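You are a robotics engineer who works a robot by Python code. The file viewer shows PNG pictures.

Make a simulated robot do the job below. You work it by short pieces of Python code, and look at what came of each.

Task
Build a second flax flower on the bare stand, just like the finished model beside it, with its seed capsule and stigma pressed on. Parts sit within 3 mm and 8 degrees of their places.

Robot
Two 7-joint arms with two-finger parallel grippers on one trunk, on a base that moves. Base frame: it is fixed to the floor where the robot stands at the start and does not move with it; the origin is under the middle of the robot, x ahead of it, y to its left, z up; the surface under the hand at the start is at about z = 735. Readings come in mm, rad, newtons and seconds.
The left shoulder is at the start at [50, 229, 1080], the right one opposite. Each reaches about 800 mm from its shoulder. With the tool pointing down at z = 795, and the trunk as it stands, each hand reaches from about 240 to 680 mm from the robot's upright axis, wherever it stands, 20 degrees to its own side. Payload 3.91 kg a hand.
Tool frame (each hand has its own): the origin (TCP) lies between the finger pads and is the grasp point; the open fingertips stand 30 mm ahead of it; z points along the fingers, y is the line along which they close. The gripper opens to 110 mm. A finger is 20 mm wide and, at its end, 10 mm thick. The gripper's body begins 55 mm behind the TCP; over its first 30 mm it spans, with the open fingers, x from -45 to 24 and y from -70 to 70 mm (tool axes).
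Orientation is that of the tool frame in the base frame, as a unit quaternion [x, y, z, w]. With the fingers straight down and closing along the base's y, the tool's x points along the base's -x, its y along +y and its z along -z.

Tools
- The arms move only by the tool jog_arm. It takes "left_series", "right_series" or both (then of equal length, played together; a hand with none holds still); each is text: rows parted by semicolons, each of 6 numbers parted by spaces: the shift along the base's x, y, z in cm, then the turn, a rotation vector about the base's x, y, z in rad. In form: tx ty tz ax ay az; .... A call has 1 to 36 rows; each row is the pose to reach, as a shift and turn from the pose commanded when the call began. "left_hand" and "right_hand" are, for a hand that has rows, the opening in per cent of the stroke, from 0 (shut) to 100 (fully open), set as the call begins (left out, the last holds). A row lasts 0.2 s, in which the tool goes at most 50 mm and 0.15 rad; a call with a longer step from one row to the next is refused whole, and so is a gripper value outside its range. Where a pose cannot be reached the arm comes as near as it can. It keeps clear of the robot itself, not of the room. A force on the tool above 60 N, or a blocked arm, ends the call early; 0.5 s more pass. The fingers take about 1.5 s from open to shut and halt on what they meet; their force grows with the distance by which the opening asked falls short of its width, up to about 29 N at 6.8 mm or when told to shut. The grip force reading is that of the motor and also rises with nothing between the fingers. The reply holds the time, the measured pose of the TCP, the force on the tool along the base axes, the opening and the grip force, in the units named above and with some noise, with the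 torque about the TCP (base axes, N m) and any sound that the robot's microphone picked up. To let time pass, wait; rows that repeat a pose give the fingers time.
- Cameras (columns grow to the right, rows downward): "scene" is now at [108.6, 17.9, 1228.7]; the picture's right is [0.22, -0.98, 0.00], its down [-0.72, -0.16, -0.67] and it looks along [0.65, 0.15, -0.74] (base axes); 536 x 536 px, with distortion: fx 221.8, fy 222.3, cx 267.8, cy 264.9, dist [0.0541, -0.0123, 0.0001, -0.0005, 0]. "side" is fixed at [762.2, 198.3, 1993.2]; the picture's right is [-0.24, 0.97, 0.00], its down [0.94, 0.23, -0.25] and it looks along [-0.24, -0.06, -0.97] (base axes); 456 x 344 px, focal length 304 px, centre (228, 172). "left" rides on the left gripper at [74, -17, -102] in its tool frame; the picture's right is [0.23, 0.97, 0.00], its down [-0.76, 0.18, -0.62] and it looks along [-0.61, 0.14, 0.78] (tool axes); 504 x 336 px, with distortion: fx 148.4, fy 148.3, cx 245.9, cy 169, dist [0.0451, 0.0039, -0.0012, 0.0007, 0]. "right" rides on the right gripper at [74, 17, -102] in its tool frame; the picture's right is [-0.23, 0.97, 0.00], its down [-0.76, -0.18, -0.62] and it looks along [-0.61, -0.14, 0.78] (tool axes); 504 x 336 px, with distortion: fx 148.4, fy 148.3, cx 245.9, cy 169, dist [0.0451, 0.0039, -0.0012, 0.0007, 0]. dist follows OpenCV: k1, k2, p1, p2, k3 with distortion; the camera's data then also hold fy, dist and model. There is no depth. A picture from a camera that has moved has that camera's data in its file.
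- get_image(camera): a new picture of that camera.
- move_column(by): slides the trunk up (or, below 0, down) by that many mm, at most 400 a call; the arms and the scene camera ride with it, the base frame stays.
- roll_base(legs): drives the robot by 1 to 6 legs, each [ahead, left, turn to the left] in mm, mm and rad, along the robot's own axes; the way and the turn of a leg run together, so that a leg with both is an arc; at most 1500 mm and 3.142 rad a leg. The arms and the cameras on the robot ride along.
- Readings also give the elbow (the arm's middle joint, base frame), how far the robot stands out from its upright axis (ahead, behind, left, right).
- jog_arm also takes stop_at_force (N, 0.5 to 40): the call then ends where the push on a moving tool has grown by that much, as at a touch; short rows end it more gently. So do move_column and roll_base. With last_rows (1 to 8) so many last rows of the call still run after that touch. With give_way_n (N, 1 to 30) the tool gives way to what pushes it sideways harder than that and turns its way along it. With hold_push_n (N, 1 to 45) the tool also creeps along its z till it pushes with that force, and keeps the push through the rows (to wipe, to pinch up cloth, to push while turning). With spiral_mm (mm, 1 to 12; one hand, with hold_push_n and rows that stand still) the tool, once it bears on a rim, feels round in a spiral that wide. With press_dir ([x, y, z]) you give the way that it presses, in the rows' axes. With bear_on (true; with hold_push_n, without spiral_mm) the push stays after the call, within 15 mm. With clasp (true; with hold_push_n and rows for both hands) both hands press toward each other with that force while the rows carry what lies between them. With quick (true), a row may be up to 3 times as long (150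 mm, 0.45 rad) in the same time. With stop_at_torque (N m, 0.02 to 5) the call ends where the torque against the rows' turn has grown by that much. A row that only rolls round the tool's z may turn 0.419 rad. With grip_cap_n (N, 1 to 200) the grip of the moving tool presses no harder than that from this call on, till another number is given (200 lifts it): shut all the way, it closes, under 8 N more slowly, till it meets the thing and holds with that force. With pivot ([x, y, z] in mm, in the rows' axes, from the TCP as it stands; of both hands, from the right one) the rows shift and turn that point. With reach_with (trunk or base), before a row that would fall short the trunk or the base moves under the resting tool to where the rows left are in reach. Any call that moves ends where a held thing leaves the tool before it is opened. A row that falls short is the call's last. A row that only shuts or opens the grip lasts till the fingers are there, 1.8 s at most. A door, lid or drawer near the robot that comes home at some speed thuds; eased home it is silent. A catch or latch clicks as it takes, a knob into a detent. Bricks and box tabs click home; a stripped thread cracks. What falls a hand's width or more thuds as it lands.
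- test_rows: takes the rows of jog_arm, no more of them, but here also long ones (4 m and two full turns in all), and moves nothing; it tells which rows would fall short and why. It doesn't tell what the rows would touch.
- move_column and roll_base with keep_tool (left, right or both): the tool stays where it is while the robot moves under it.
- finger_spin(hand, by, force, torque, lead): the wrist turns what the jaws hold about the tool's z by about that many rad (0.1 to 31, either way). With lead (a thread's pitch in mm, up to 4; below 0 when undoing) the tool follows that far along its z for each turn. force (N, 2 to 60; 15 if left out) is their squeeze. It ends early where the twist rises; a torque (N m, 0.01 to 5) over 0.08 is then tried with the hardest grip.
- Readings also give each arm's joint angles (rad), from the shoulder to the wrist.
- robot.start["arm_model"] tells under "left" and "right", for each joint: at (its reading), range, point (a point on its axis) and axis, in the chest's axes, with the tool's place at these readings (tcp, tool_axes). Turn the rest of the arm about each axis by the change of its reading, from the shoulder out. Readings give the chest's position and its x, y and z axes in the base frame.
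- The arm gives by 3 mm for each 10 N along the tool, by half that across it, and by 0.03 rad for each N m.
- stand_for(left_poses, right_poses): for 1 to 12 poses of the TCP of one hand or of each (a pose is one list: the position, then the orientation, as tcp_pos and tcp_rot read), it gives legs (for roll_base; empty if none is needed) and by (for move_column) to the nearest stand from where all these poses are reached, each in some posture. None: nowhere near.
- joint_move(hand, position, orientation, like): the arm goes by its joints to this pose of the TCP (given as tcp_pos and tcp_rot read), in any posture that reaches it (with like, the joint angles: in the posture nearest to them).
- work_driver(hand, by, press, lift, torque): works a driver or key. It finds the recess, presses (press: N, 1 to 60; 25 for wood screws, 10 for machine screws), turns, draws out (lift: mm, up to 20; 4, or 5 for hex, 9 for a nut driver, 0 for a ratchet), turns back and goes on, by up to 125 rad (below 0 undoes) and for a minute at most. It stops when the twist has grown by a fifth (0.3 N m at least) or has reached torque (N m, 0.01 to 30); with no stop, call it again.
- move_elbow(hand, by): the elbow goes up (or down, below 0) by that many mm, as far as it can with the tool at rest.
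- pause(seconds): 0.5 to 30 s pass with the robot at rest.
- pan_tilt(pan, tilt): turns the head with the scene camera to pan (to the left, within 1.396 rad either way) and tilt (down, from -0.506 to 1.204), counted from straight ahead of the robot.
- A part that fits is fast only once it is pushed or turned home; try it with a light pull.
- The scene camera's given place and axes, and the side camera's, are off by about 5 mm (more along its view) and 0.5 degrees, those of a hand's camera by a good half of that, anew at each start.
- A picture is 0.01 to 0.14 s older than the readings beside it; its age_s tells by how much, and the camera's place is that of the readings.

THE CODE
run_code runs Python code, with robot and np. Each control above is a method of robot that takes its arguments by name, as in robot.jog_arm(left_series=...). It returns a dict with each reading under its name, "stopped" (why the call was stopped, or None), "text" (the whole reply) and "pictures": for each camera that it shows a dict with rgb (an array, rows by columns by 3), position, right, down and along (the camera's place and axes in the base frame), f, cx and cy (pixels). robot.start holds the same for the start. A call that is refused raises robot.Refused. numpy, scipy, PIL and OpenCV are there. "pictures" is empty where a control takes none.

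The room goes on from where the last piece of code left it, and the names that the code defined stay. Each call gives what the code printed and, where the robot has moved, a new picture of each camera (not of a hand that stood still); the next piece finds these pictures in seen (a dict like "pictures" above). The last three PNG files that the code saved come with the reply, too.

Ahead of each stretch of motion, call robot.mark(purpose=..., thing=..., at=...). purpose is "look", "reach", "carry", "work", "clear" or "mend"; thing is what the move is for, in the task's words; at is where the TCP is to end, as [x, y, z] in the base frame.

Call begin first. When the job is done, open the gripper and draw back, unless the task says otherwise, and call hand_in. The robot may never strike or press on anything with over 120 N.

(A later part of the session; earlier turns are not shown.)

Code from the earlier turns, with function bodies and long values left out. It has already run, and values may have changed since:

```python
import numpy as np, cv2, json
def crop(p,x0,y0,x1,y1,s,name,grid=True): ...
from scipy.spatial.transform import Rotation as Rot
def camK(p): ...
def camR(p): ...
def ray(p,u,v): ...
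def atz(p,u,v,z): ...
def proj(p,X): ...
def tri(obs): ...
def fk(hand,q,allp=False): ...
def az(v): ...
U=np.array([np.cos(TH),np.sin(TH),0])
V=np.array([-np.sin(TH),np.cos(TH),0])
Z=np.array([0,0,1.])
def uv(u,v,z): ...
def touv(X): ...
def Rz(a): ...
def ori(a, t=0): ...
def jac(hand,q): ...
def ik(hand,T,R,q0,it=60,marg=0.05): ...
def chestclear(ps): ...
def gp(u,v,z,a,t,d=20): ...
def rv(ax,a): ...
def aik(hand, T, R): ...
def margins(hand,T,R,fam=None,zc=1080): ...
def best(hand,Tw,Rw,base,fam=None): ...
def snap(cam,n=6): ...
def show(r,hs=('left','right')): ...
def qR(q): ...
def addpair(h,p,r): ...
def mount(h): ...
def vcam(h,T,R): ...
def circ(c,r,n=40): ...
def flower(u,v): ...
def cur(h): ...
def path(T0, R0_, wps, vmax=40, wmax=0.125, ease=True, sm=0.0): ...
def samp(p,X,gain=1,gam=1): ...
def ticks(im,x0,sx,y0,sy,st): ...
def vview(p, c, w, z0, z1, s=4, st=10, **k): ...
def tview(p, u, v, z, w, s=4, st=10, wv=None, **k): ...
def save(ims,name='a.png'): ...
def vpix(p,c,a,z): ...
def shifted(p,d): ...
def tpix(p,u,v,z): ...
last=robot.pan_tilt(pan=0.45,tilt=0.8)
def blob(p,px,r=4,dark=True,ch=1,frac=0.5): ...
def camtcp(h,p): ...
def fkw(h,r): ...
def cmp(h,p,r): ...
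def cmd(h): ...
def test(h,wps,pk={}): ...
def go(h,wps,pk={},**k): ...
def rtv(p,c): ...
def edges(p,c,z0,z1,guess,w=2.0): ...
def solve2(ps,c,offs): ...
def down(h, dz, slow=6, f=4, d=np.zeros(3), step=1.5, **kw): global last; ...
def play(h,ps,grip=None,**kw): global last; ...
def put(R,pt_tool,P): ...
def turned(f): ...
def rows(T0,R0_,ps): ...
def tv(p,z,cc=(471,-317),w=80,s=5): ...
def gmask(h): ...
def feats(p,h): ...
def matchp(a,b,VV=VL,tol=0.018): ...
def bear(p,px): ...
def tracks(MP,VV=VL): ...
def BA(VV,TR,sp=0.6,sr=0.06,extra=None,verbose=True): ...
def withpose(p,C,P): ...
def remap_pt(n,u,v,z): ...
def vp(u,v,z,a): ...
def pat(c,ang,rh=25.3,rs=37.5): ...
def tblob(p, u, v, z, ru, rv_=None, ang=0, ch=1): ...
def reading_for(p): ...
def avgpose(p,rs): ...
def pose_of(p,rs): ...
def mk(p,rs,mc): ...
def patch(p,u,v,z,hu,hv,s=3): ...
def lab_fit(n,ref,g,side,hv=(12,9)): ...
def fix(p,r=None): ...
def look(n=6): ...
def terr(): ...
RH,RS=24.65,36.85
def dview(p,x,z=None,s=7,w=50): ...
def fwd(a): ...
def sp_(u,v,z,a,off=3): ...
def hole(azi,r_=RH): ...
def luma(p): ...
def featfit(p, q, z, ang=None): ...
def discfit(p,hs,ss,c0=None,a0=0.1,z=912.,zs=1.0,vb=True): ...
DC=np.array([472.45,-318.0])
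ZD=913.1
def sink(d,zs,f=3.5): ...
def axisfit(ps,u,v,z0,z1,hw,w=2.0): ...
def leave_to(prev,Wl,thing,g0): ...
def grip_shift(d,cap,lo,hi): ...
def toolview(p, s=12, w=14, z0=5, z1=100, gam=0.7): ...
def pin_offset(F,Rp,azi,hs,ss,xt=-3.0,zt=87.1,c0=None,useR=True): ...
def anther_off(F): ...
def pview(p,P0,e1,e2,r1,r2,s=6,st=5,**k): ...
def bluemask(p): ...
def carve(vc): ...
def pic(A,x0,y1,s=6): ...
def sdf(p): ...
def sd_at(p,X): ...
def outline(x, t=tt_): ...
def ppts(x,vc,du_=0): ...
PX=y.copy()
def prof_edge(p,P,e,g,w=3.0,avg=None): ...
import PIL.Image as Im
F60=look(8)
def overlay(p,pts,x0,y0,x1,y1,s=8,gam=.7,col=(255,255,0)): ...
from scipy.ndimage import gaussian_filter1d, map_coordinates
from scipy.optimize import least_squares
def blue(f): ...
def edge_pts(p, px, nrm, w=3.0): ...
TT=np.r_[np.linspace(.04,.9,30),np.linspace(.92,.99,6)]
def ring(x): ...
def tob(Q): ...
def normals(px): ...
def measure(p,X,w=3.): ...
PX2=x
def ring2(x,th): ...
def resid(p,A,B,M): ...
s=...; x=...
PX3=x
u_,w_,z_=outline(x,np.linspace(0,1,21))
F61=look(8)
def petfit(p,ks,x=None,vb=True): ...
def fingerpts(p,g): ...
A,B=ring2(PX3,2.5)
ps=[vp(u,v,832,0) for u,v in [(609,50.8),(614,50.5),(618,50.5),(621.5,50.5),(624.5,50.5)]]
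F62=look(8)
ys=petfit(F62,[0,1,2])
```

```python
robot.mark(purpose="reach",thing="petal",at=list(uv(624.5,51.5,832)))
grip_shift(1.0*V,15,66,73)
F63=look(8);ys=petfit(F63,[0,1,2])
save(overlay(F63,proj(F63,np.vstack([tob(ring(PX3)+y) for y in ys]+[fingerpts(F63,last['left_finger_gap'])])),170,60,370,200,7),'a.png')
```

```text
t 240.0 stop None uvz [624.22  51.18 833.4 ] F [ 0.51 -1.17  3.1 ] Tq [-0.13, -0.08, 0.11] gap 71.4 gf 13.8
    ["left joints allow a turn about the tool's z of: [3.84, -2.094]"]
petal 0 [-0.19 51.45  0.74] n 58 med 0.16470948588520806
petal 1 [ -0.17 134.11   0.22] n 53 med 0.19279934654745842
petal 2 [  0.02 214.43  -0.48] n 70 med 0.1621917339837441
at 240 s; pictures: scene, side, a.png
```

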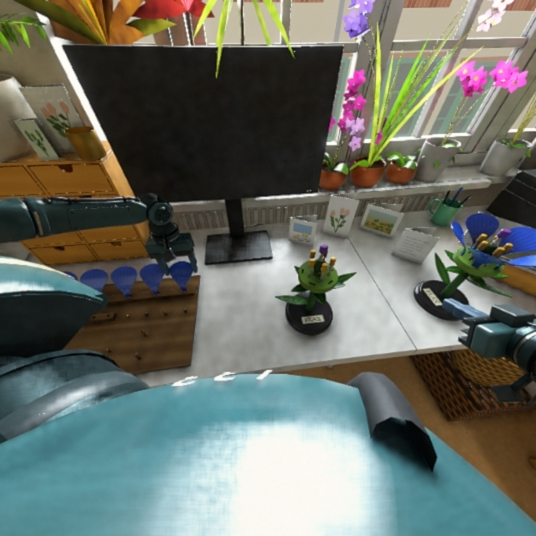

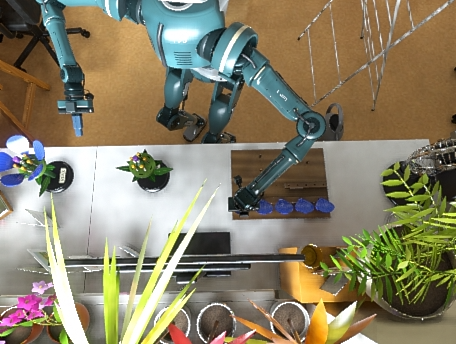

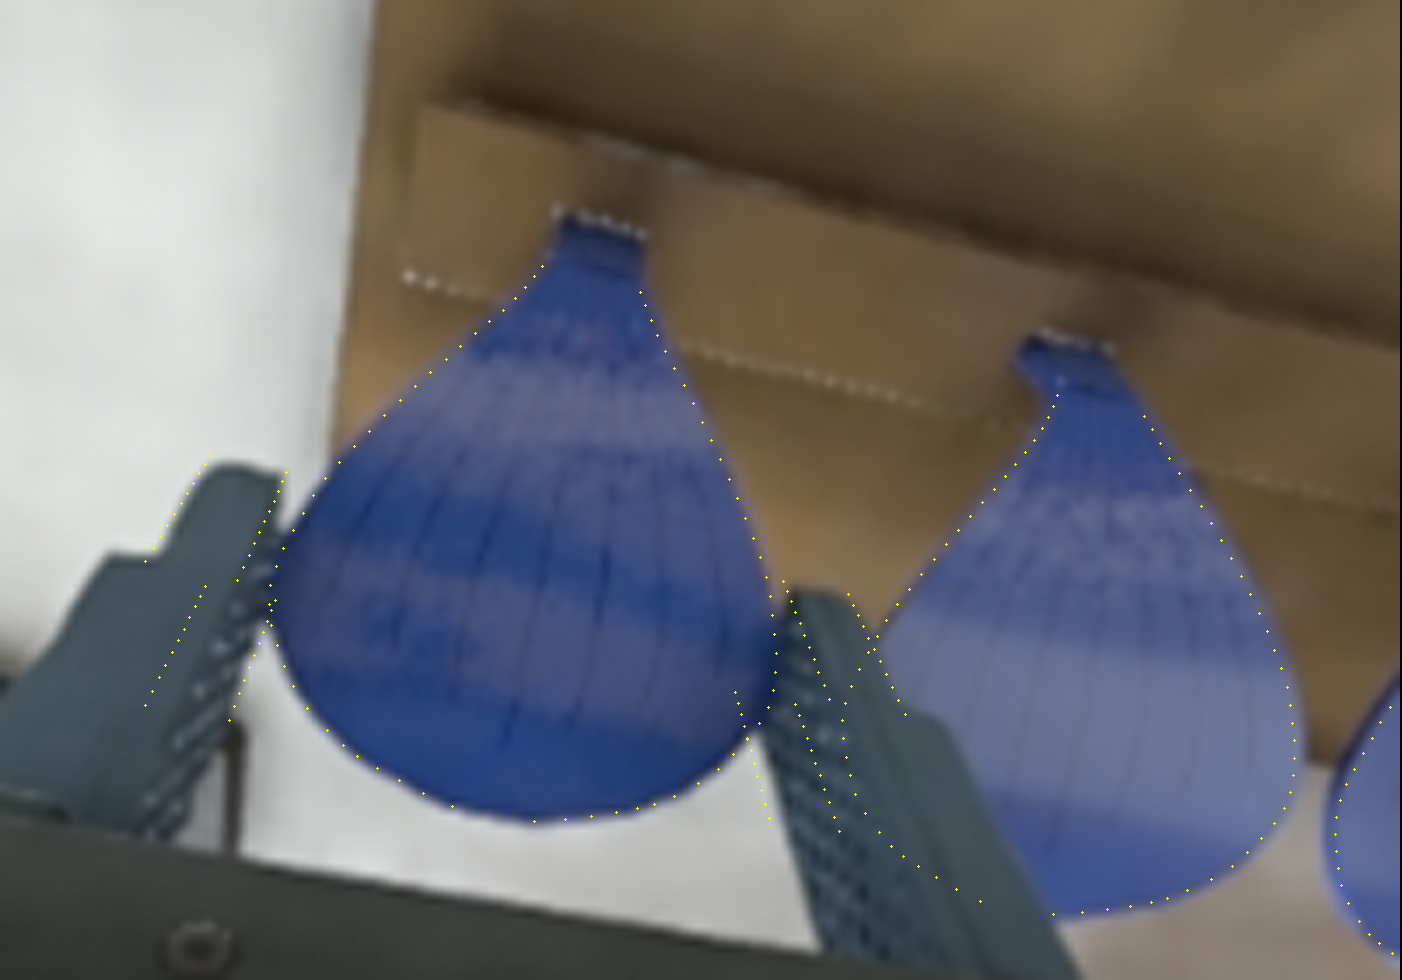

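```python
robot.mark(purpose="carry",thing="petal",at=list(sp_(*(DC+76.5*np.array([np.cos(np.radians(72)),np.sin(np.radians(72))])),988,72,np.zeros(3))[0]) if False else list(uv(DC[0]+76.5*np.cos(np.radians(72)),DC[1]+76.5*np.sin(np.radians(72)),988)))
T,R=cmd('left')
play('left',[(T+z*Z-.4*V,R) for z in (4,9,14,19,24)],stop_at_force=9)
F64=look(8)
save([overlay(F63,[],215,70,300,150,8),overlay(F64,[],215,70,300,150,8)],'a.png')
Im.fromarray(F64['rgb']).resize((1512,1008),Im.LANCZOS).save('b.png')
```

```text
t 241.5 stop None uvz [623.83  51.29 856.1 ] F [ 0.55 -0.25  0.  ] Tq [0.0, -0.02, 0.0] gap 71.4 gf 14.4
   rows 5 err [-0.67  0.19  0.1 ] rot [ 0.36 -0.07  0.17] q [1.25, 1.398, -1.555, 1.667, 1.48, -1.278, 0.86]
at 242 s; pictures: scene, left, side, a.png, b.png
```

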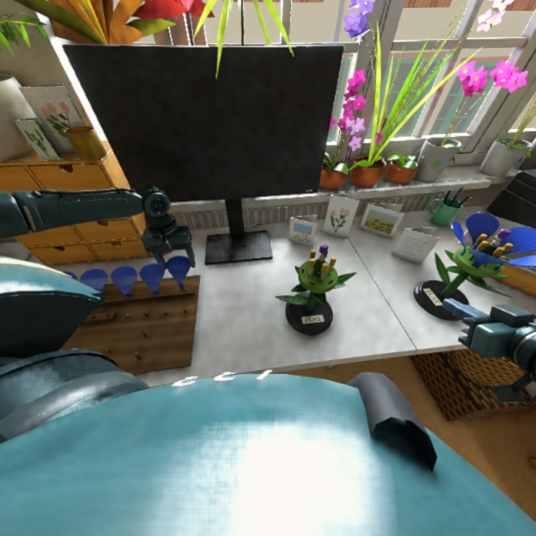

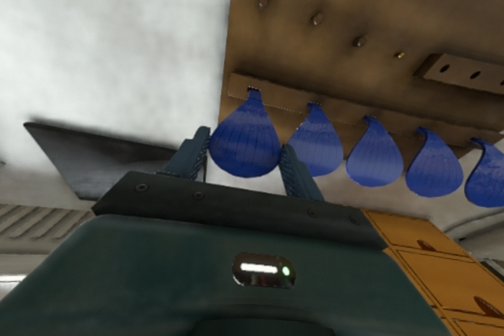

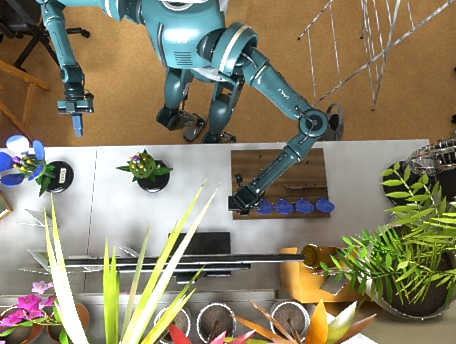

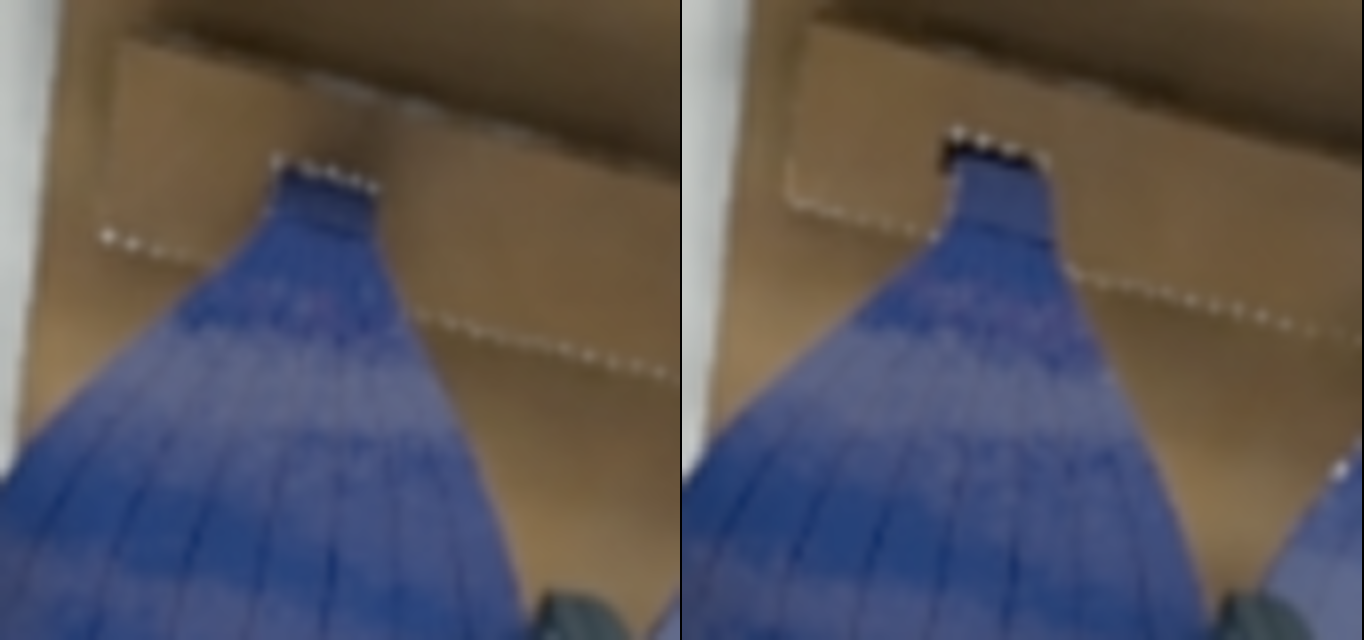

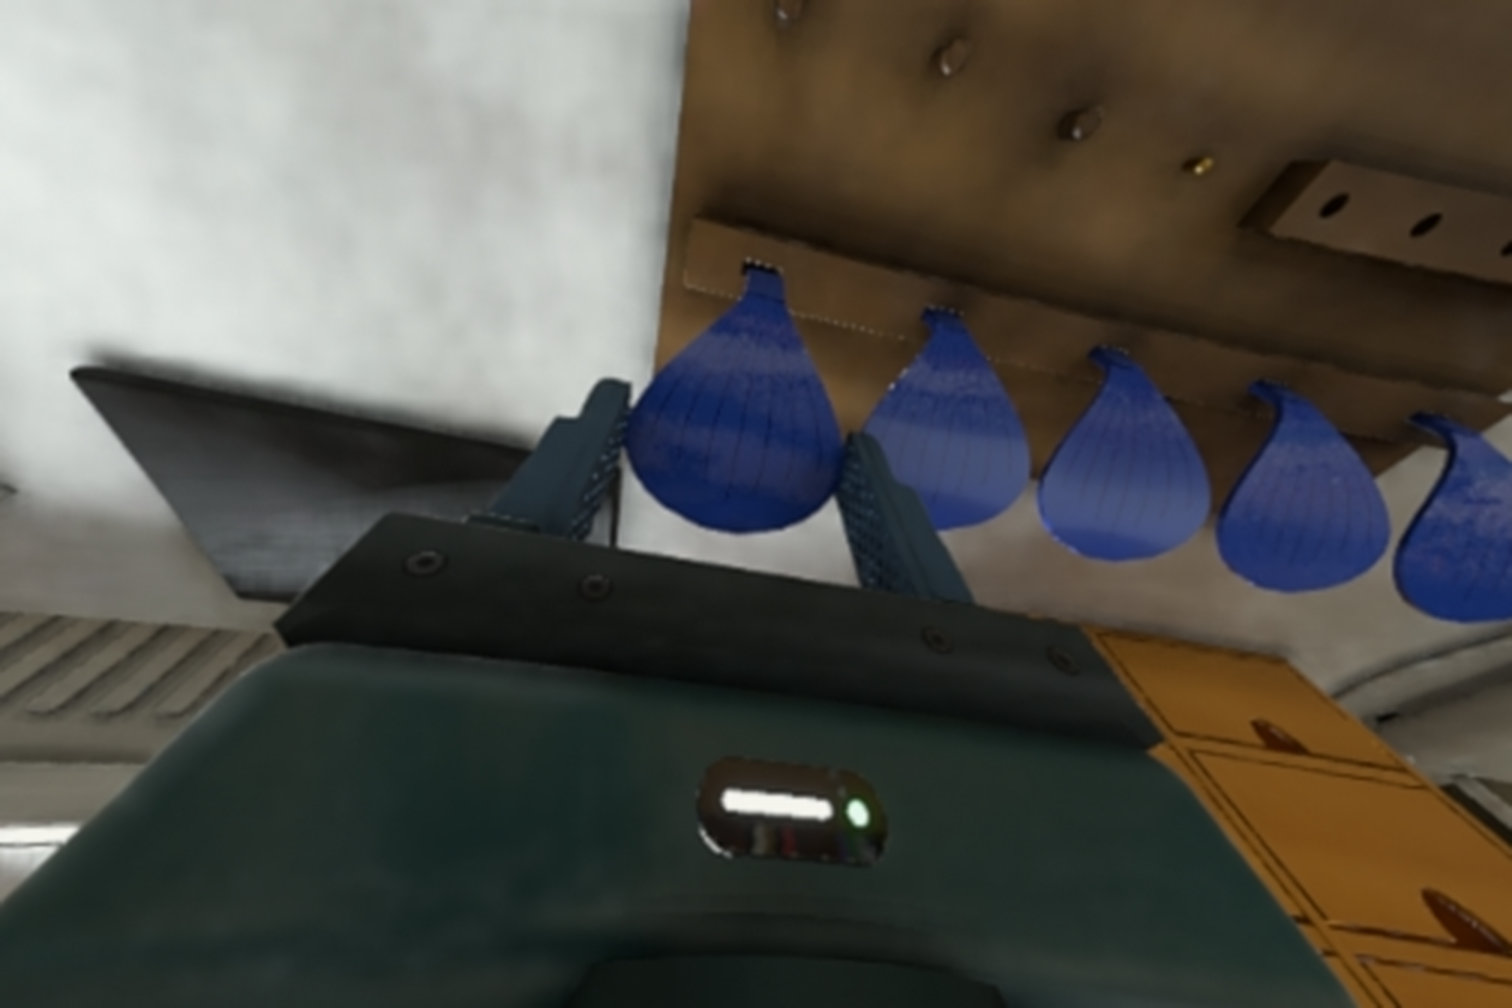

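```python
def tabview(p,zt,s=20,gam=.7):
    # plane z_tool=zt; right = +y_tool, up = +x_tool
    return pview(p,p['T']+p['R'][:,2]*zt,p['R'][:,1],p['R'][:,0],(-14,16),(22,50),s=s,st=2,gam=gam)
save([tabview(F64,90.4),tabview(F64,F64['T'][2]-758)],'a.png')
def tabedges(p,zt,x0=40.3,y0=1.5):
    P=p['T']+p['R'][:,2]*zt;ex,ey=p['R'][:,0],p['R'][:,1]
    def prof(P0,e,avg,lo,hi):
        a=np.arange(lo,hi,.05);X=P0+a[None,:,None]*e+np.linspace(-1,1,9)[:,None,None]*avg;px=proj(p,X.reshape(-1,3))
        return a,np.stack([map_coordinates(p['f32'][...,k],[px[:,1],px[:,0]],order=3).reshape(9,-1).mean(0) for k in range(3)],1)
    return prof(P+y0*ey,ex,4*ey,30,48),prof(P+(x0-2.5)*ex,ey,1*ex,-12,16)
(a1,p1),(a2,p2)=tabedges(F64,90.4)
print(np.c_[a1,p1][::10]);print(np.c_[a2,p2][::10])
print(touv(F64['T']),touv(F63['T']))
```

```text
[[30.   19.18 31.23 72.48]
 [30.5  20.82 32.09 71.62]
 [31.   24.11 34.69 72.89]
 [31.5  27.34 37.33 74.64]
 [32.   29.07 38.67 75.37]
 [32.5  29.38 38.78 75.01]
 [33.   29.13 38.37 74.2 ]
 [33.5  28.83 37.88 73.36]
 [34.   28.53 37.41 72.51]
 [34.5  28.17 36.94 71.6 ]
 [35.   27.72 36.46 70.64]
 [35.5  27.27 35.95 69.63]
 [36.   26.91 35.43 68.53]
 [36.5  26.86 35.05 67.29]
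 [37.   27.28 35.   65.75]
 [37.5  27.69 34.66 63.1 ]
 [38.   26.01 31.82 56.93]
 [38.5  20.09 24.23 44.87]
 [39.   12.52 14.5  29.67]
 [39.5  11.27 10.65 19.69]
 [40.   22.02 18.45 21.23]
 [40.5  42.92 36.22 33.17]
 [41.   64.46 54.74 46.65]
 [41.5  74.79 62.32 50.09]
 [42.   73.19 58.37 42.94]
 [42.5  69.65 52.93 35.31]
 [43.   69.35 51.3  32.37]
 [43.5  70.7  51.92 32.25]
 [44.   71.92 52.88 32.77]
 [44.5  72.33 53.28 33.  ]
 [45.   72.05 53.1  32.84]
 [45.5  71.6  52.79 32.61]
 [46.   71.17 52.6  32.52]
 [46.5  70.7  52.48 32.49]
 [47.   70.3  52.42 32.49]
 [47.5  70.1  52.46 32.75]]
[[-12.    79.53  57.74  33.08]
 [-11.5   79.47  57.76  33.11]
 [-11.    79.5   57.87  33.39]
 [-10.5   79.48  57.99  33.84]
 [-10.    79.41  58.11  34.43]
 [ -9.5   79.3   58.24  35.23]
 [ -9.    78.94  58.31  36.28]
 [ -8.5   77.69  57.91  37.2 ]
 [ -8.    73.87  55.43  36.43]
 [ -7.5   65.55  48.93  32.2 ]
 [ -7.    52.91  38.45  24.68]
 [ -6.5   38.77  26.7   16.58]
 [ -6.    26.77  17.23  11.4 ]
 [ -5.5   19.93  12.93  11.83]
 [ -5.    19.67  15.13  18.92]
 [ -4.5   23.72  21.48  30.06]
 [ -4.    27.45  27.31  40.25]
 [ -3.5   27.78  29.46  46.08]
 [ -3.    25.86  28.96  48.51]
 [ -2.5   24.18  28.25  49.96]
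 [ -2.    23.69  28.41  51.64]
 [ -1.5   23.94  29.17  53.48]
 [ -1.    24.4   30.04  55.16]
 [ -0.5   24.81  30.77  56.48]
 [  0.    25.    31.23  57.39]
 [  0.5   25.09  31.53  58.02]
 [  1.    25.19  31.71  58.44]
 [  1.5   25.13  31.64  58.51]
 [  2.    24.66  31.16  58.06]
 [  2.5   23.93  30.47  57.26]
 [  3.    23.51  30.04  56.7 ]
 [  3.5   23.7   30.12  56.73]
 [  4.    24.1   30.42  57.05]
 [  4.5   24.32  30.58  57.15]
 [  5.    24.49  30.7   57.05]
 [  5.5   24.88  30.96  56.96]
 [  6.    25.61  31.37  56.94]
 [  6.5   26.72  31.88  56.88]
 [  7.    28.23  32.5   56.6 ]
 [  7.5   30.34  33.42  56.09]
 [  8.    33.42  34.91  55.52]
 [  8.5   37.41  36.82  54.68]
 [  9.    41.96  38.94  53.26]
 [  9.5   47.35  41.76  51.7 ]
 [ 10.    53.8   45.61  50.5 ]
 [ 10.5   60.2   49.45  49.13]
 [ 11.    65.22  52.1   46.87]
 [ 11.5   68.53  53.47  43.86]
 [ 12.    70.3   53.94  40.63]
 [ 12.5   70.97  53.84  37.65]
 [ 13.    71.29  53.55  35.37]
 [ 13.5   71.77  53.41  34.06]
 [ 14.    72.4   53.51  33.49]
 [ 14.5   73.1   53.9   33.35]
 [ 15.    73.9   54.58  33.56]
 [ 15.5   74.73  55.3   34.04]]
[623.22  51.5  856.38] [623.95  50.73 833.33]
at 242 s; pictures: a.png
```

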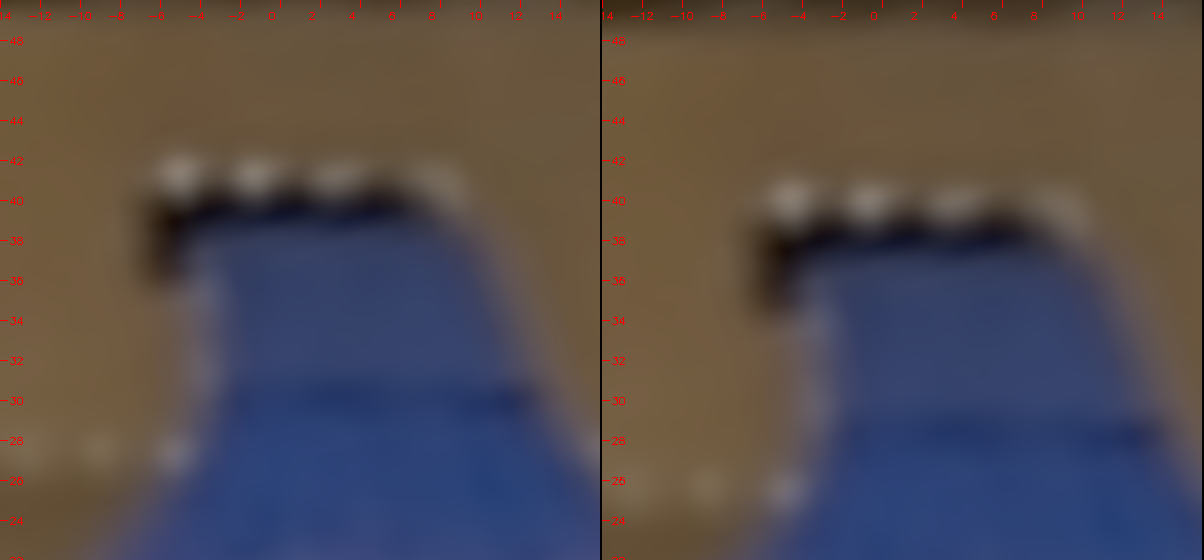

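```python
P0=np.array([587.3,0,743.])
def pose_in_hand(p,y0=None,vb=True,prior=(3,3,1.5,2,2,4)):
    # petal frame: x outward, y left, z up, origin under the neck at the tab's foot; nominal: tool (37,0,90.4)
    A,B=ring2(PX3,2.5);Q=ring(PX3);F=np.diag([-1,1,-1.])
    def tf(Q,y):
        G=np.array([626,0,814.]);L=(Q-G)@Rot.from_euler('xyz',y[3:],degrees=True).as_matrix().T
        return p['T']+((L+y[:3])@F+np.array([-1.9,0,19.]))@p['R'].T
    y=np.zeros(6) if y0 is None else y0
    for it in range(3):
        M=measure(p,tf(Q,y));s=least_squares(lambda y:np.r_[resid(p,tf(A,y),tf(B,y),M)/.2,y/np.array(prior)],y,loss='soft_l1');y=s.x
    foot=(tf(P0[None],y)[0]-p['T'])@p['R']
    if vb: print('in hand: shift',y[:3],'roll,pitch,yaw',y[3:],'n',M[2].sum(),'med',round(np.median(np.abs(s.fun))*.2,2),'foot',foot)
    return y,foot
for p in (F63,F64): pose_in_hand(p)
def ppose(k,zt,tab,dc=None,yaw=0,t=0,dr=0,azs=(0,72,-216,-144,-72)):
    dc=DC if dc is None else dc;az=azs[k];R=ori(az+yaw,t);S=uv(dc[0]+(RS+dr)*np.cos(np.radians(az)),dc[1]+(RS+dr)*np.sin(np.radians(az)),zt)
    return S-R@np.array(tab),R
TAB=np.array([36.85,2.0,90.4])
W=[vp(622,45,900,0),vp(610,-120,1010,-22),vp(565,-370,1035,-60),ppose(4,936,TAB,yaw=2.5,dr=20),ppose(4,921,TAB,yaw=2.5)]
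print([touv(w[0]) for w in W]);print(test('left',W,dict(sm=20)))
```

```text
in hand: shift [-0.19  0.7   0.52] roll,pitch,yaw [-0.25  0.48 -1.91] n 58 med 0.07 foot [37.57  1.7  89.15]
in hand: shift [-0.02  0.59  0.3 ] roll,pitch,yaw [ 0.68 -0.59 -1.2 ] n 57 med 0.08 foot [36.06  2.24 90.09]
[array([622.,  45., 900.]), array([ 610., -120., 1010.]), array([ 565., -370., 1035.]), array([ 501.05, -407.28, 1026.4 ]), array([ 494.87, -388.26, 1011.4 ])]
every row is in reach
at 242 s; pictures: scene, side
```

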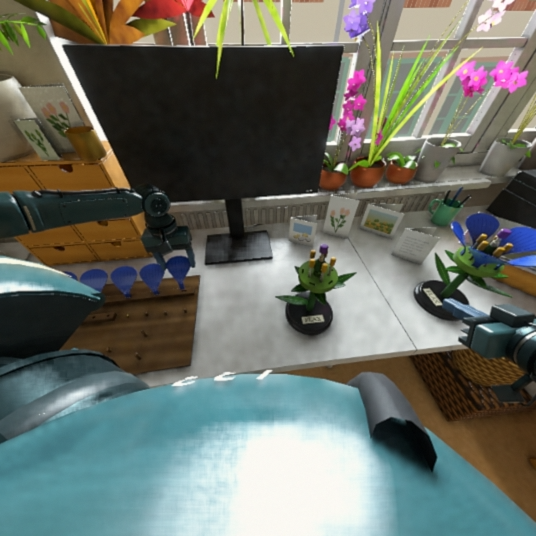

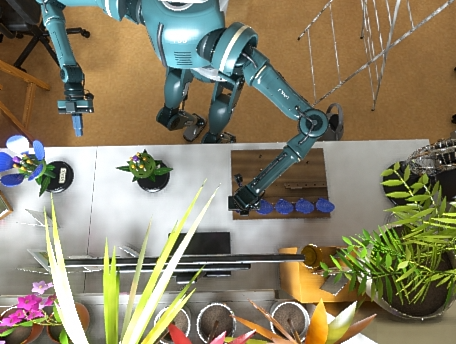

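```python
W=[vp(622,45,900,0),vp(610,-120,1010,-22),vp(565,-370,1035,-60),ppose(4,936,TAB,yaw=1.7,dr=20),ppose(4,921,TAB,yaw=1.7,dr=3)]
robot.mark(purpose="carry",thing="petal",at=list(ppose(4,898,TAB,yaw=1.7)[0]))
go('left',W,pk=dict(sm=20))
F65=look(8);R65=snap('right',8)
pose_in_hand(F65)
save([overlay(F65,[],195,30,315,150,8)],'a.png')
S=uv(*(DC+RS*np.array([np.cos(np.radians(288)),np.sin(np.radians(288))])),0)
save([vview(R65,S,50,890,1000,s=9,st=5,gam=.7)],'b.png')
```

```text
t 245.4 stop None uvz [ 496.18 -390.32 1010.3 ] F [ 0.73  0.01 -0.5 ] Tq [-0.03, -0.04, 0.02] gap 71.4 gf 13.7
   rows 17 err [ 0.88  0.95 -1.1 ] rot [0.   0.   0.27] q [1.583, 0.201, -1.447, 1.204, 1.538, -1.693, 0.36] chest z 1159.4
    ["left joints allow a turn about the tool's z of: [3.316, -2.618]"]
in hand: shift [-0.11  0.82  0.46] roll,pitch,yaw [-1.05 -1.24 -2.15] n 54 med 0.06 foot [35.39  0.92 90.35]
at 245 s; pictures: scene, left, side, a.png, b.png
```

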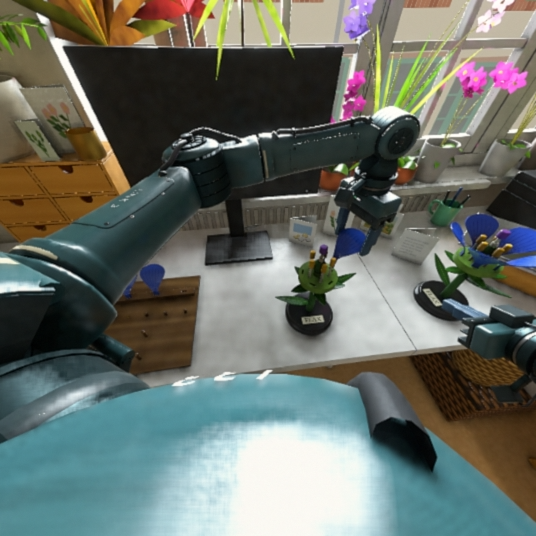

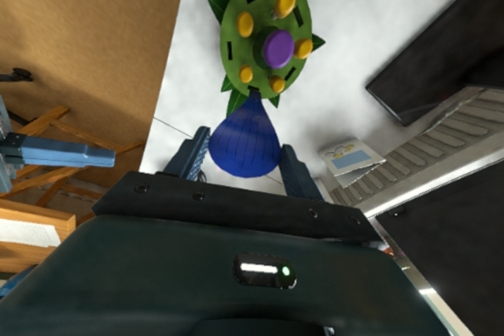

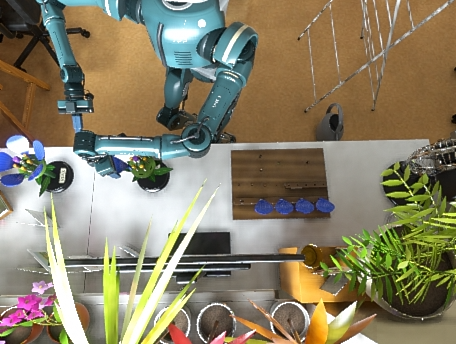

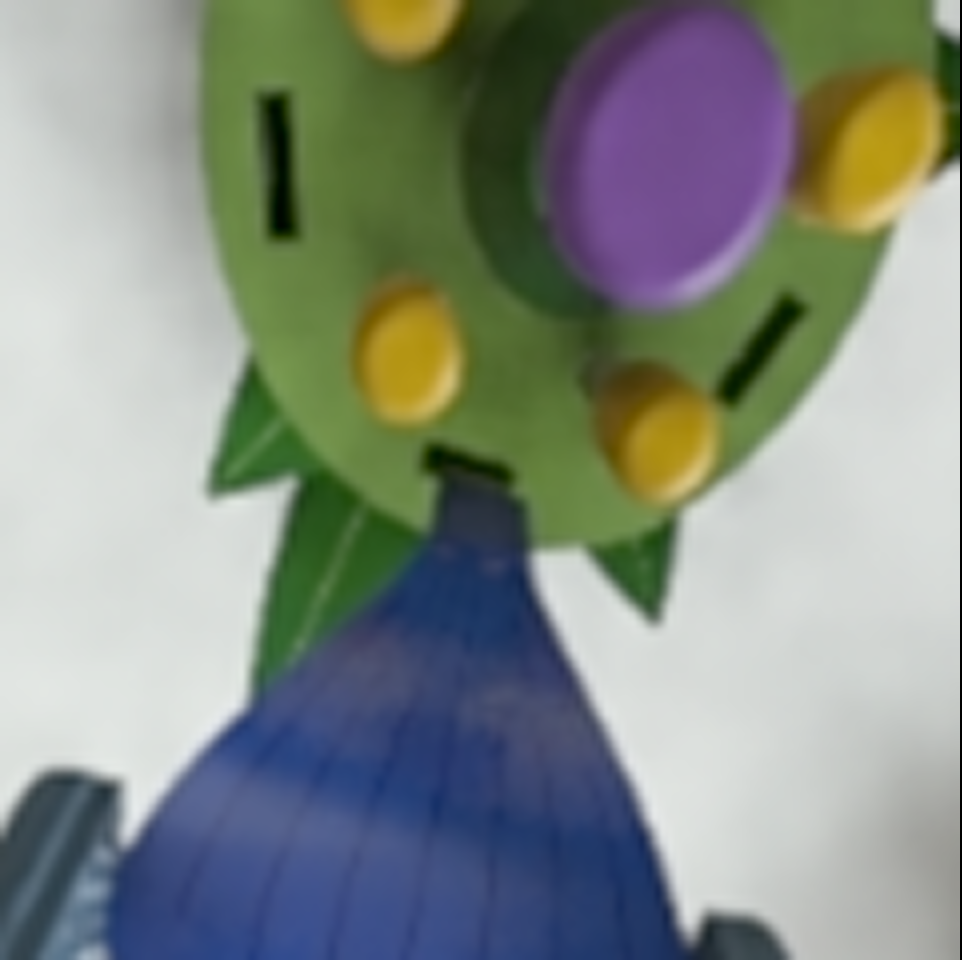

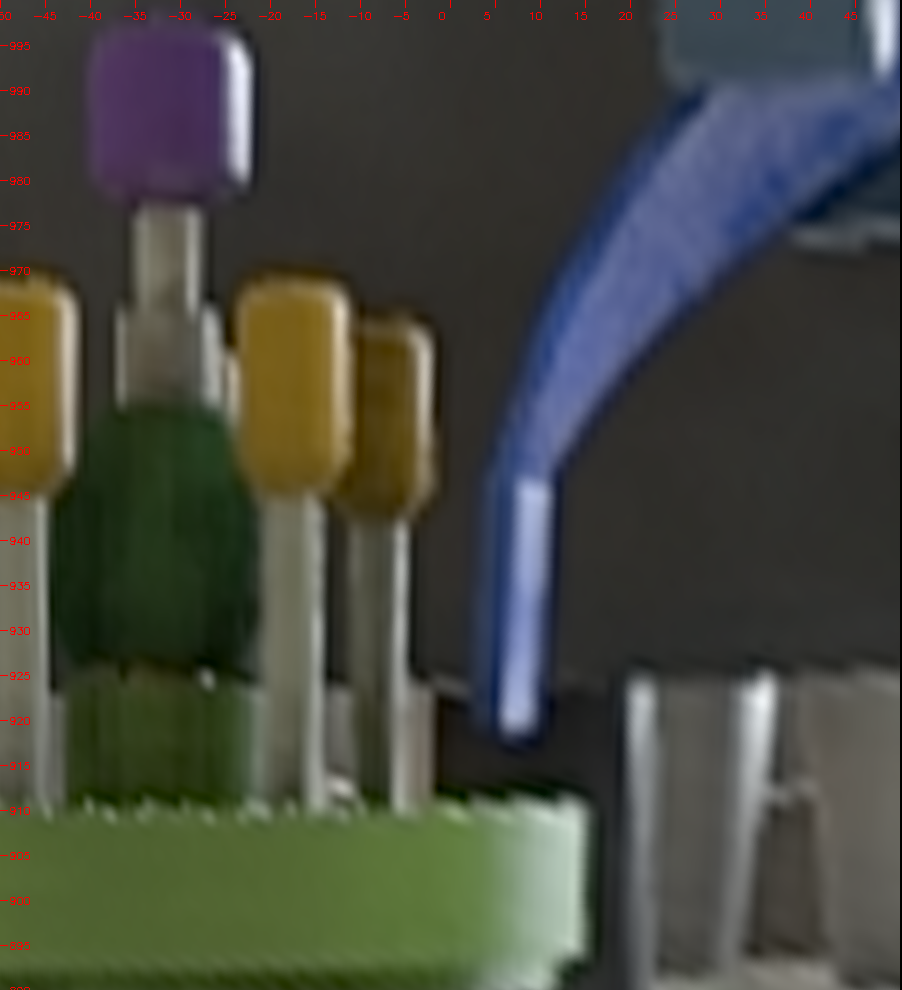

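```python
d65=discfit(F65,[],[3,0],z=ZD,zs=.7)
d65b=discfit(F65,[],[3,4,0],z=ZD,zs=.7)
q,sd,r_=featfit(F65,pat(DC,0,RH,RS)[1][4],ZD,288);print('slot direct',q,sd,r_,'pattern',pat(d65[:2],d65[2],RH,RS)[1][4])
def intool(p,X): return (np.array(X)-p['T'])@p['R']
for qq,z in ((q,ZD),(pat(d65[:2],d65[2],RH,RS)[1][4],d65[3])): print('slot in tool',intool(F65,uv(*qq,z)))
save([tabview(F65,89.5,gam=.6),tabview(F65,F65['T'][2]-ZD,gam=.6)],'a.png')
(a1,p1),(a2,p2)=tabedges(F65,89.5,x0=38)
print(np.c_[a1,p1][::10]);print(np.c_[a2,p2][::10])
```

```text
disc [ 473.46 -318.96   -1.31  912.19] res px [0.04 0.04] [('s', 3, 4.8, 3.11), ('s', 0, 4.9, 3.16)]
disc [ 473.42 -318.96   -1.35  911.96] res px [0.08 0.57 0.05] [('s', 3, 4.8, 3.11), ('s', 4, 13.7, 2.89), ('s', 0, 4.9, 3.16)]
slot direct [ 483.16 -354.2 ] 13.653590724549487 2.8907659958100944 pattern [ 484.05 -354.26]
slot in tool [39.13  0.21 98.19]
slot in tool [38.77  1.02 99.1 ]
[[30.   16.32 26.49 51.71]
 [30.5  16.14 25.71 48.6 ]
 [31.   17.09 26.1  46.25]
 [31.5  18.64 27.1  44.31]
 [32.   19.8  27.74 42.08]
 [32.5  20.29 27.79 39.64]
 [33.   20.41 27.58 37.54]
 [33.5  20.35 27.29 36.02]
 [34.   20.12 26.89 34.89]
 [34.5  19.73 26.3  33.87]
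 [35.   19.15 25.52 32.8 ]
 [35.5  18.35 24.57 31.52]
 [36.   17.4  23.54 29.96]
 [36.5  16.41 22.54 28.05]
 [37.   15.52 21.69 25.71]
 [37.5  14.99 21.22 23.06]
 [38.   15.2  21.48 20.58]
 [38.5  16.46 22.84 18.91]
 [39.   18.4  24.94 17.63]
 [39.5  19.01 25.8  14.77]
 [40.   15.67 22.9   9.21]
 [40.5   8.78 16.93  2.98]
 [41.    4.05 13.81 -0.78]
 [41.5   8.11 20.24 -0.19]
 [42.   21.64 36.82  6.07]
 [42.5  39.29 57.86 17.53]
 [43.   54.33 76.13 28.99]
 [43.5  62.5  86.91 34.54]
 [44.   64.29 90.49 34.12]
 [44.5  63.19 90.37 31.66]
 [45.   61.83 89.3  29.69]
 [45.5  60.99 88.31 28.67]
 [46.   60.59 87.58 28.39]
 [46.5  60.19 86.81 28.29]
 [47.   59.24 85.4  27.69]
 [47.5  57.54 83.09 26.34]]
[[-12.    73.87 104.81  41.43]
 [-11.5   74.21 105.18  41.49]
 [-11.    74.35 105.33  41.44]
 [-10.5   74.06 105.1   41.11]
 [-10.    73.46 104.55  40.57]
 [ -9.5   72.91 103.97  40.07]
 [ -9.    72.62 103.62  39.79]
 [ -8.5   72.48 103.49  39.61]
 [ -8.    72.4  103.52  39.48]
 [ -7.5   72.56 103.79  39.69]
 [ -7.    73.11 104.32  40.52]
 [ -6.5   74.22 105.1   42.33]
 [ -6.    76.28 106.38  45.88]
 [ -5.5   78.77 107.5   51.03]
 [ -5.    77.87 104.6   54.11]
 [ -4.5   69.1   93.12  50.57]
 [ -4.    53.12  73.86  40.72]
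 [ -3.5   35.69  52.9   29.74]
 [ -3.    22.21  35.99  22.28]
 [ -2.5   14.62  25.4   19.66]
 [ -2.    12.91  21.38  21.54]
 [ -1.5   14.8   21.7   25.84]
 [ -1.    17.18  23.16  29.83]
 [ -0.5   18.41  23.91  32.02]
 [  0.    18.8   24.11  32.91]
 [  0.5   18.92  24.27  33.36]
 [  1.    19.    24.52  33.73]
 [  1.5   19.1   24.77  34.  ]
 [  2.    19.19  24.91  34.06]
 [  2.5   19.29  24.98  34.03]
 [  3.    19.47  25.07  34.1 ]
 [  3.5   19.71  25.22  34.32]
 [  4.    19.91  25.41  34.58]
 [  4.5   19.94  25.5   34.67]
 [  5.    19.72  25.29  34.36]
 [  5.5   19.28  24.79  33.71]
 [  6.    18.87  24.31  33.08]
 [  6.5   18.7   24.13  32.79]
 [  7.    18.6   24.16  32.5 ]
 [  7.5   18.14  24.09  31.61]
 [  8.    17.38  24.11  30.06]
 [  8.5   17.13  25.08  28.46]
 [  9.    18.26  27.95  27.46]
 [  9.5   21.8   33.74  27.98]
 [ 10.    29.04  43.6   31.29]
 [ 10.5   39.75  57.09  37.23]
 [ 11.    51.    71.1   43.16]
 [ 11.5   59.82  82.59  46.58]
 [ 12.    65.51  90.65  47.25]
 [ 12.5   68.47  95.42  45.97]
 [ 13.    69.22  97.29  43.49]
 [ 13.5   68.98  97.64  41.01]
 [ 14.    69.06  97.97  39.75]
 [ 14.5   69.8   98.79  39.9 ]
 [ 15.    70.88  99.82  41.  ]
 [ 15.5   72.1  100.86  42.65]]
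at 245 s; pictures: a.png
```

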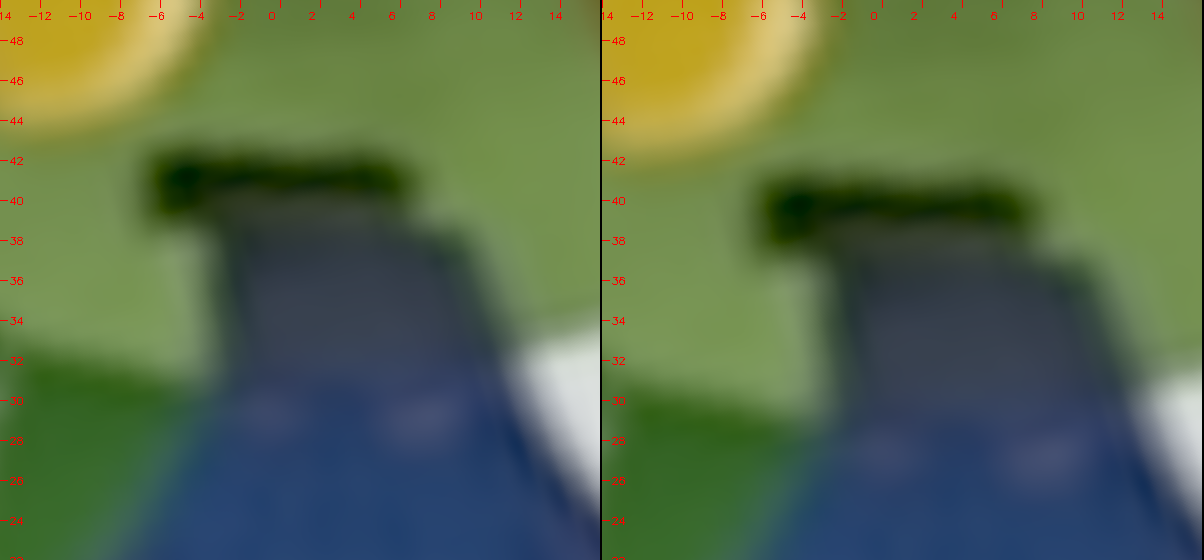

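```python
def side_check(p,dc,ang,k,g=(2.5,11),z0=920,z1=924,vb=True):
    C=uv(*dc,0);S=uv(*pat(dc,ang,RH,RS)[1][k],0)
    e0=edges(p,C,927,940,[-14.3+2.6,14.3+2.6],2.5);e1=edges(p,C,982,994,[-8.75+2.6,8.75+2.6],2.5);e2=edges(p,C,897,907,[-50+2.6,50+2.6],3.5)
    e=edges(p,S,z0,z1,list(g),2.0);dist=lambda X:np.linalg.norm((X-p['position'])[:2])
    if vb: print('capsule',e0,e0.mean(),'stigma',e1,e1.mean(),'disc',e2,e2.mean(),'tab',e,e.mean(),'scale',dist(S)/dist(C),'rt',touv(rtv(p,S)))
    return e,e2
side_check(R65,d65[:2],d65[2],4,g=(1.5,10));side_check(R65,d65[:2],d65[2],4,g=(3,11),z0=940,z1=944)
save([vview(R65,uv(*d65[:2],0),60,885,1000,s=9,st=5,gam=.5)],'b.png')
slot=pat(d65[:2],d65[2],RH,RS)[1][4]
foot=F65['T']+F65['R']@np.array([36.85,2.4,90.3]);print('foot-slot',touv(foot)[:2]-slot,(foot-uv(*slot,0))@rtv(R65,uv(*slot,0)))
```

```text
capsule [-12.11  19.19] 3.5397356799182216 stigma [-7.46 10.84] 1.687618294296772 disc [-46.11  49.68] 1.7850897455414199 tab [3.1 8.4] 5.749846092393538 scale 0.9634388936265585 rt [ 0.56 -0.83  0.  ]
capsule [-12.11  19.19] 3.5397356799182216 stigma [-7.46 10.84] 1.687618294296772 disc [-46.11  49.68] 1.7850897455414199 tab [3.13 9.72] 6.4220702876477205 scale 0.9634388936265585 rt [ 0.56 -0.83  0.  ]
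foot-slot [ 1.96 -1.34] 2.201607042550346
at 245 s; pictures: b.png
```

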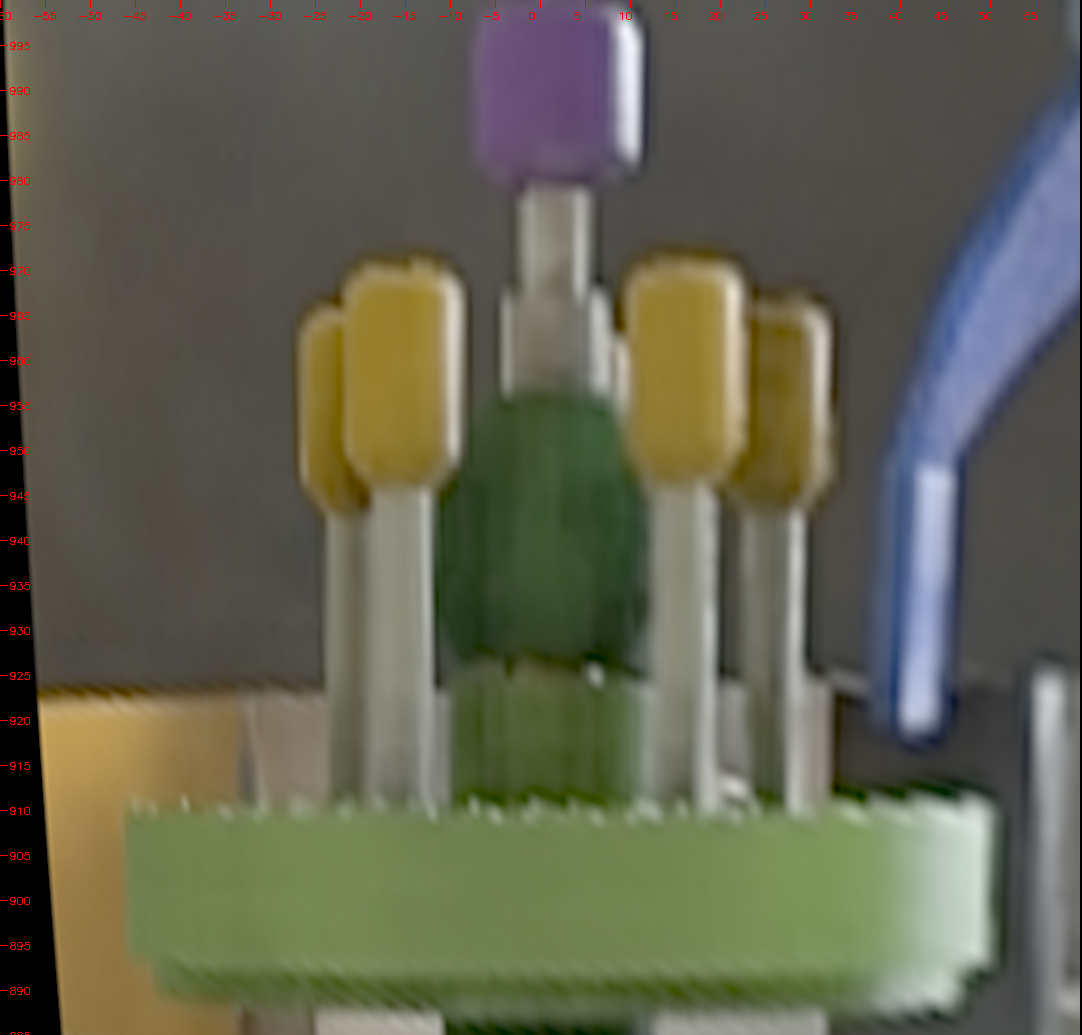

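```python
TAB=np.array([36.7,2.4,90.3])
def foot(p,tab): return p['T']+p['R']@tab
def aim(p,tab,S,Rt):
    # commanded pose that brings the foot to S with orientation Rt, keeping the present tracking offset
    Tc,Rc=cmd('left');fc=Tc+Rc@tab;return fc+(S-foot(p,tab))-Rt@tab,Rt
Rt=ori(-71.6,3)
w=aim(F65,TAB,uv(*slot,ZD+2.5),Rt);print(touv(w[0]),touv(cmd('left')[0]))
go('left',[w],hold=1,pk=dict(vmax=5))
F66=look(10);R66=snap('right',10)
d66=discfit(F66,[],[3,0],c0=d65[:2],a0=-1.3,z=912.4,zs=.7);slot=pat(d66[:2],d66[2],RH,RS)[1][4]
def rep(p,tab,slot,az):
    e=touv(foot(p,tab))-np.r_[slot,ZD];c,s=np.cos(np.radians(az)),np.sin(np.radians(az));o=np.array([e[0]*c+e[1]*s,-e[0]*s+e[1]*c,e[2]]);print('foot-slot radial,lateral,z',o);return o
rep(F66,TAB,slot,288)
side_check(R66,d65[:2],d65[2],4,g=(0,6),z0=915,z1=919);side_check(R66,d65[:2],d65[2],4,g=(0,6),z0=935,z1=939)
save([tabview(F66,90.3,gam=.6),vview(R66,uv(*slot,0),20,900,950,s=11,st=5,gam=.6)],'a.png')
```

```text
[ 490.98 -385.48 1007.81] [ 495.3  -391.27 1011.4 ]
t 246.4 stop None uvz [ 492.42 -385.07 1007.9 ] F [ 0.46  0.19 -0.5 ] Tq [0.02, -0.04, -0.01] gap 71.4 gf 13.9
   rows 5 err [1.43 0.41 0.09] rot [ 0.    0.14 -0.12] q [1.566, 0.255, -1.438, 1.306, 1.515, -1.649, 0.374] chest z 1159.3
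    ["left joints allow a turn about the tool's z of: [3.316, -2.618]"]
disc [ 473.4  -319.5    -1.4   912.88] res px [0.02 0.03] [('s', 3, 5.9, 3.22), ('s', 0, 4.7, 3.19)]
foot-slot radial,lateral,z [-0.15  0.79  2.61]
capsule [-12.23  19.11] 3.4435009806002723 stigma [-7.57 10.79] 1.6110061353154794 disc [-46.23  49.65] 1.705427549087176 tab [1.78 5.64] 3.712265997124222 scale 0.9634573252525086 rt [ 0.56 -0.83  0.  ]
capsule [-12.23  19.11] 3.4435009806002723 stigma [-7.57 10.79] 1.6110061353154794 disc [-46.23  49.65] 1.705427549087176 tab [1.9  6.01] 3.958035423337516 scale 0.9634573252525086 rt [ 0.56 -0.83  0.  ]
at 246 s; pictures: scene, left, side, a.png
```

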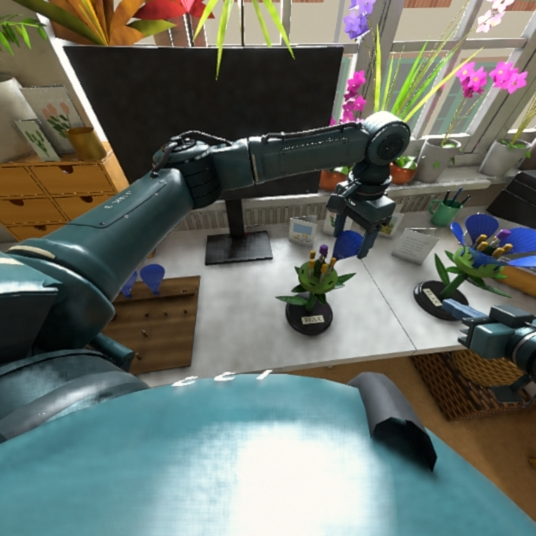

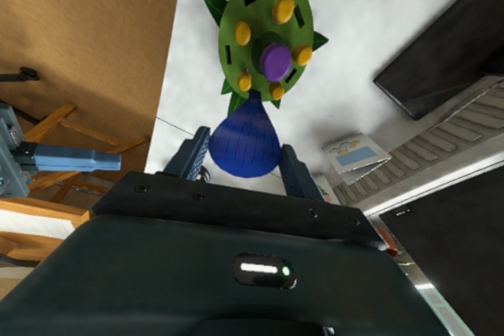

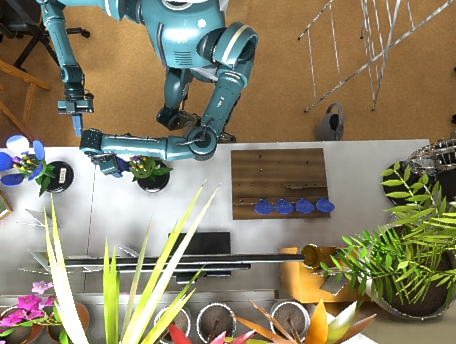

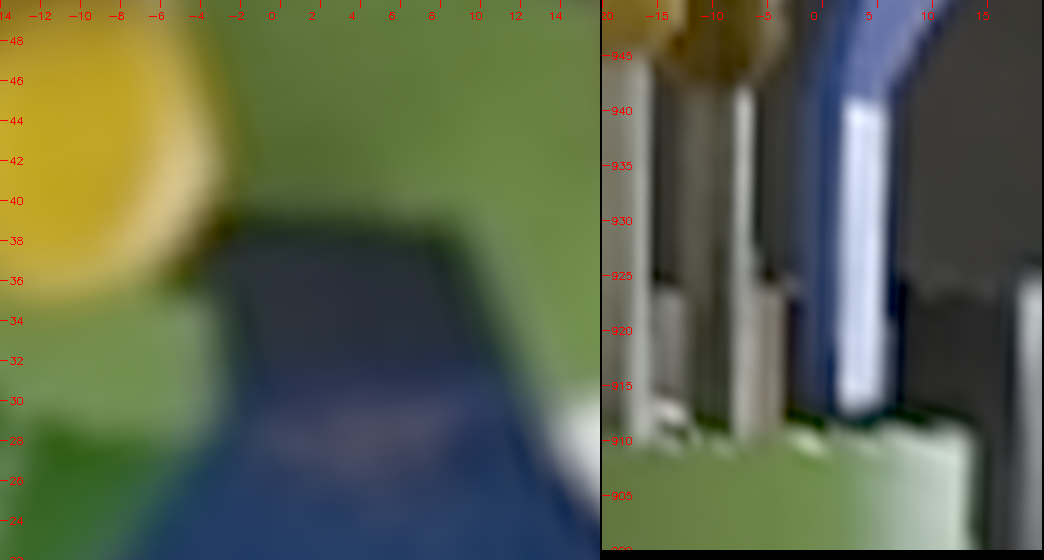

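```python
def rl(az,r,l): return r*(np.cos(np.radians(az))*U+np.sin(np.radians(az))*V)+l*(-np.sin(np.radians(az))*U+np.cos(np.radians(az))*V)
sink(rl(288,0.2,-0.8),[0.3,1.2,2.4,3.6,5,7,9.5,12],f=3)
F67=look(8);R67=snap('right',8)
d67=discfit(F67,[],[3],c0=d66[:2],a0=-1.3,z=912.6,zs=.3);rep(F67,TAB,slot,288);pose_in_hand(F67)
save([tabview(F67,90.3,gam=.6),vview(R67,uv(*slot,0),20,900,950,s=11,st=5,gam=.6)],'a.png')
```

```text
t 248.4 stop None uvz [ 491.08 -385.43  997.  ] F [ 0.82 -0.01 -0.1 ] Tq [-0.01, -0.03, -0.02] gap 71.4 gf 13.5
   rows 8 err [0.79 0.48 1.19] rot [ 0.    0.14 -0.12] q [1.548, 0.255, -1.445, 1.311, 1.501, -1.634, 0.377]
disc [ 472.79 -319.03   -1.3   912.6 ] res px [0.] [('s', 3, 5.4, 3.23)]
foot-slot radial,lateral,z [-0.52 -0.82 -8.2 ]
in hand: shift [0.06 0.68 0.2 ] roll,pitch,yaw [ 0.01 -1.49 -1.57] n 49 med 0.07 foot [34.87  1.71 90.79]
at 248 s; pictures: scene, left, side, a.png
```

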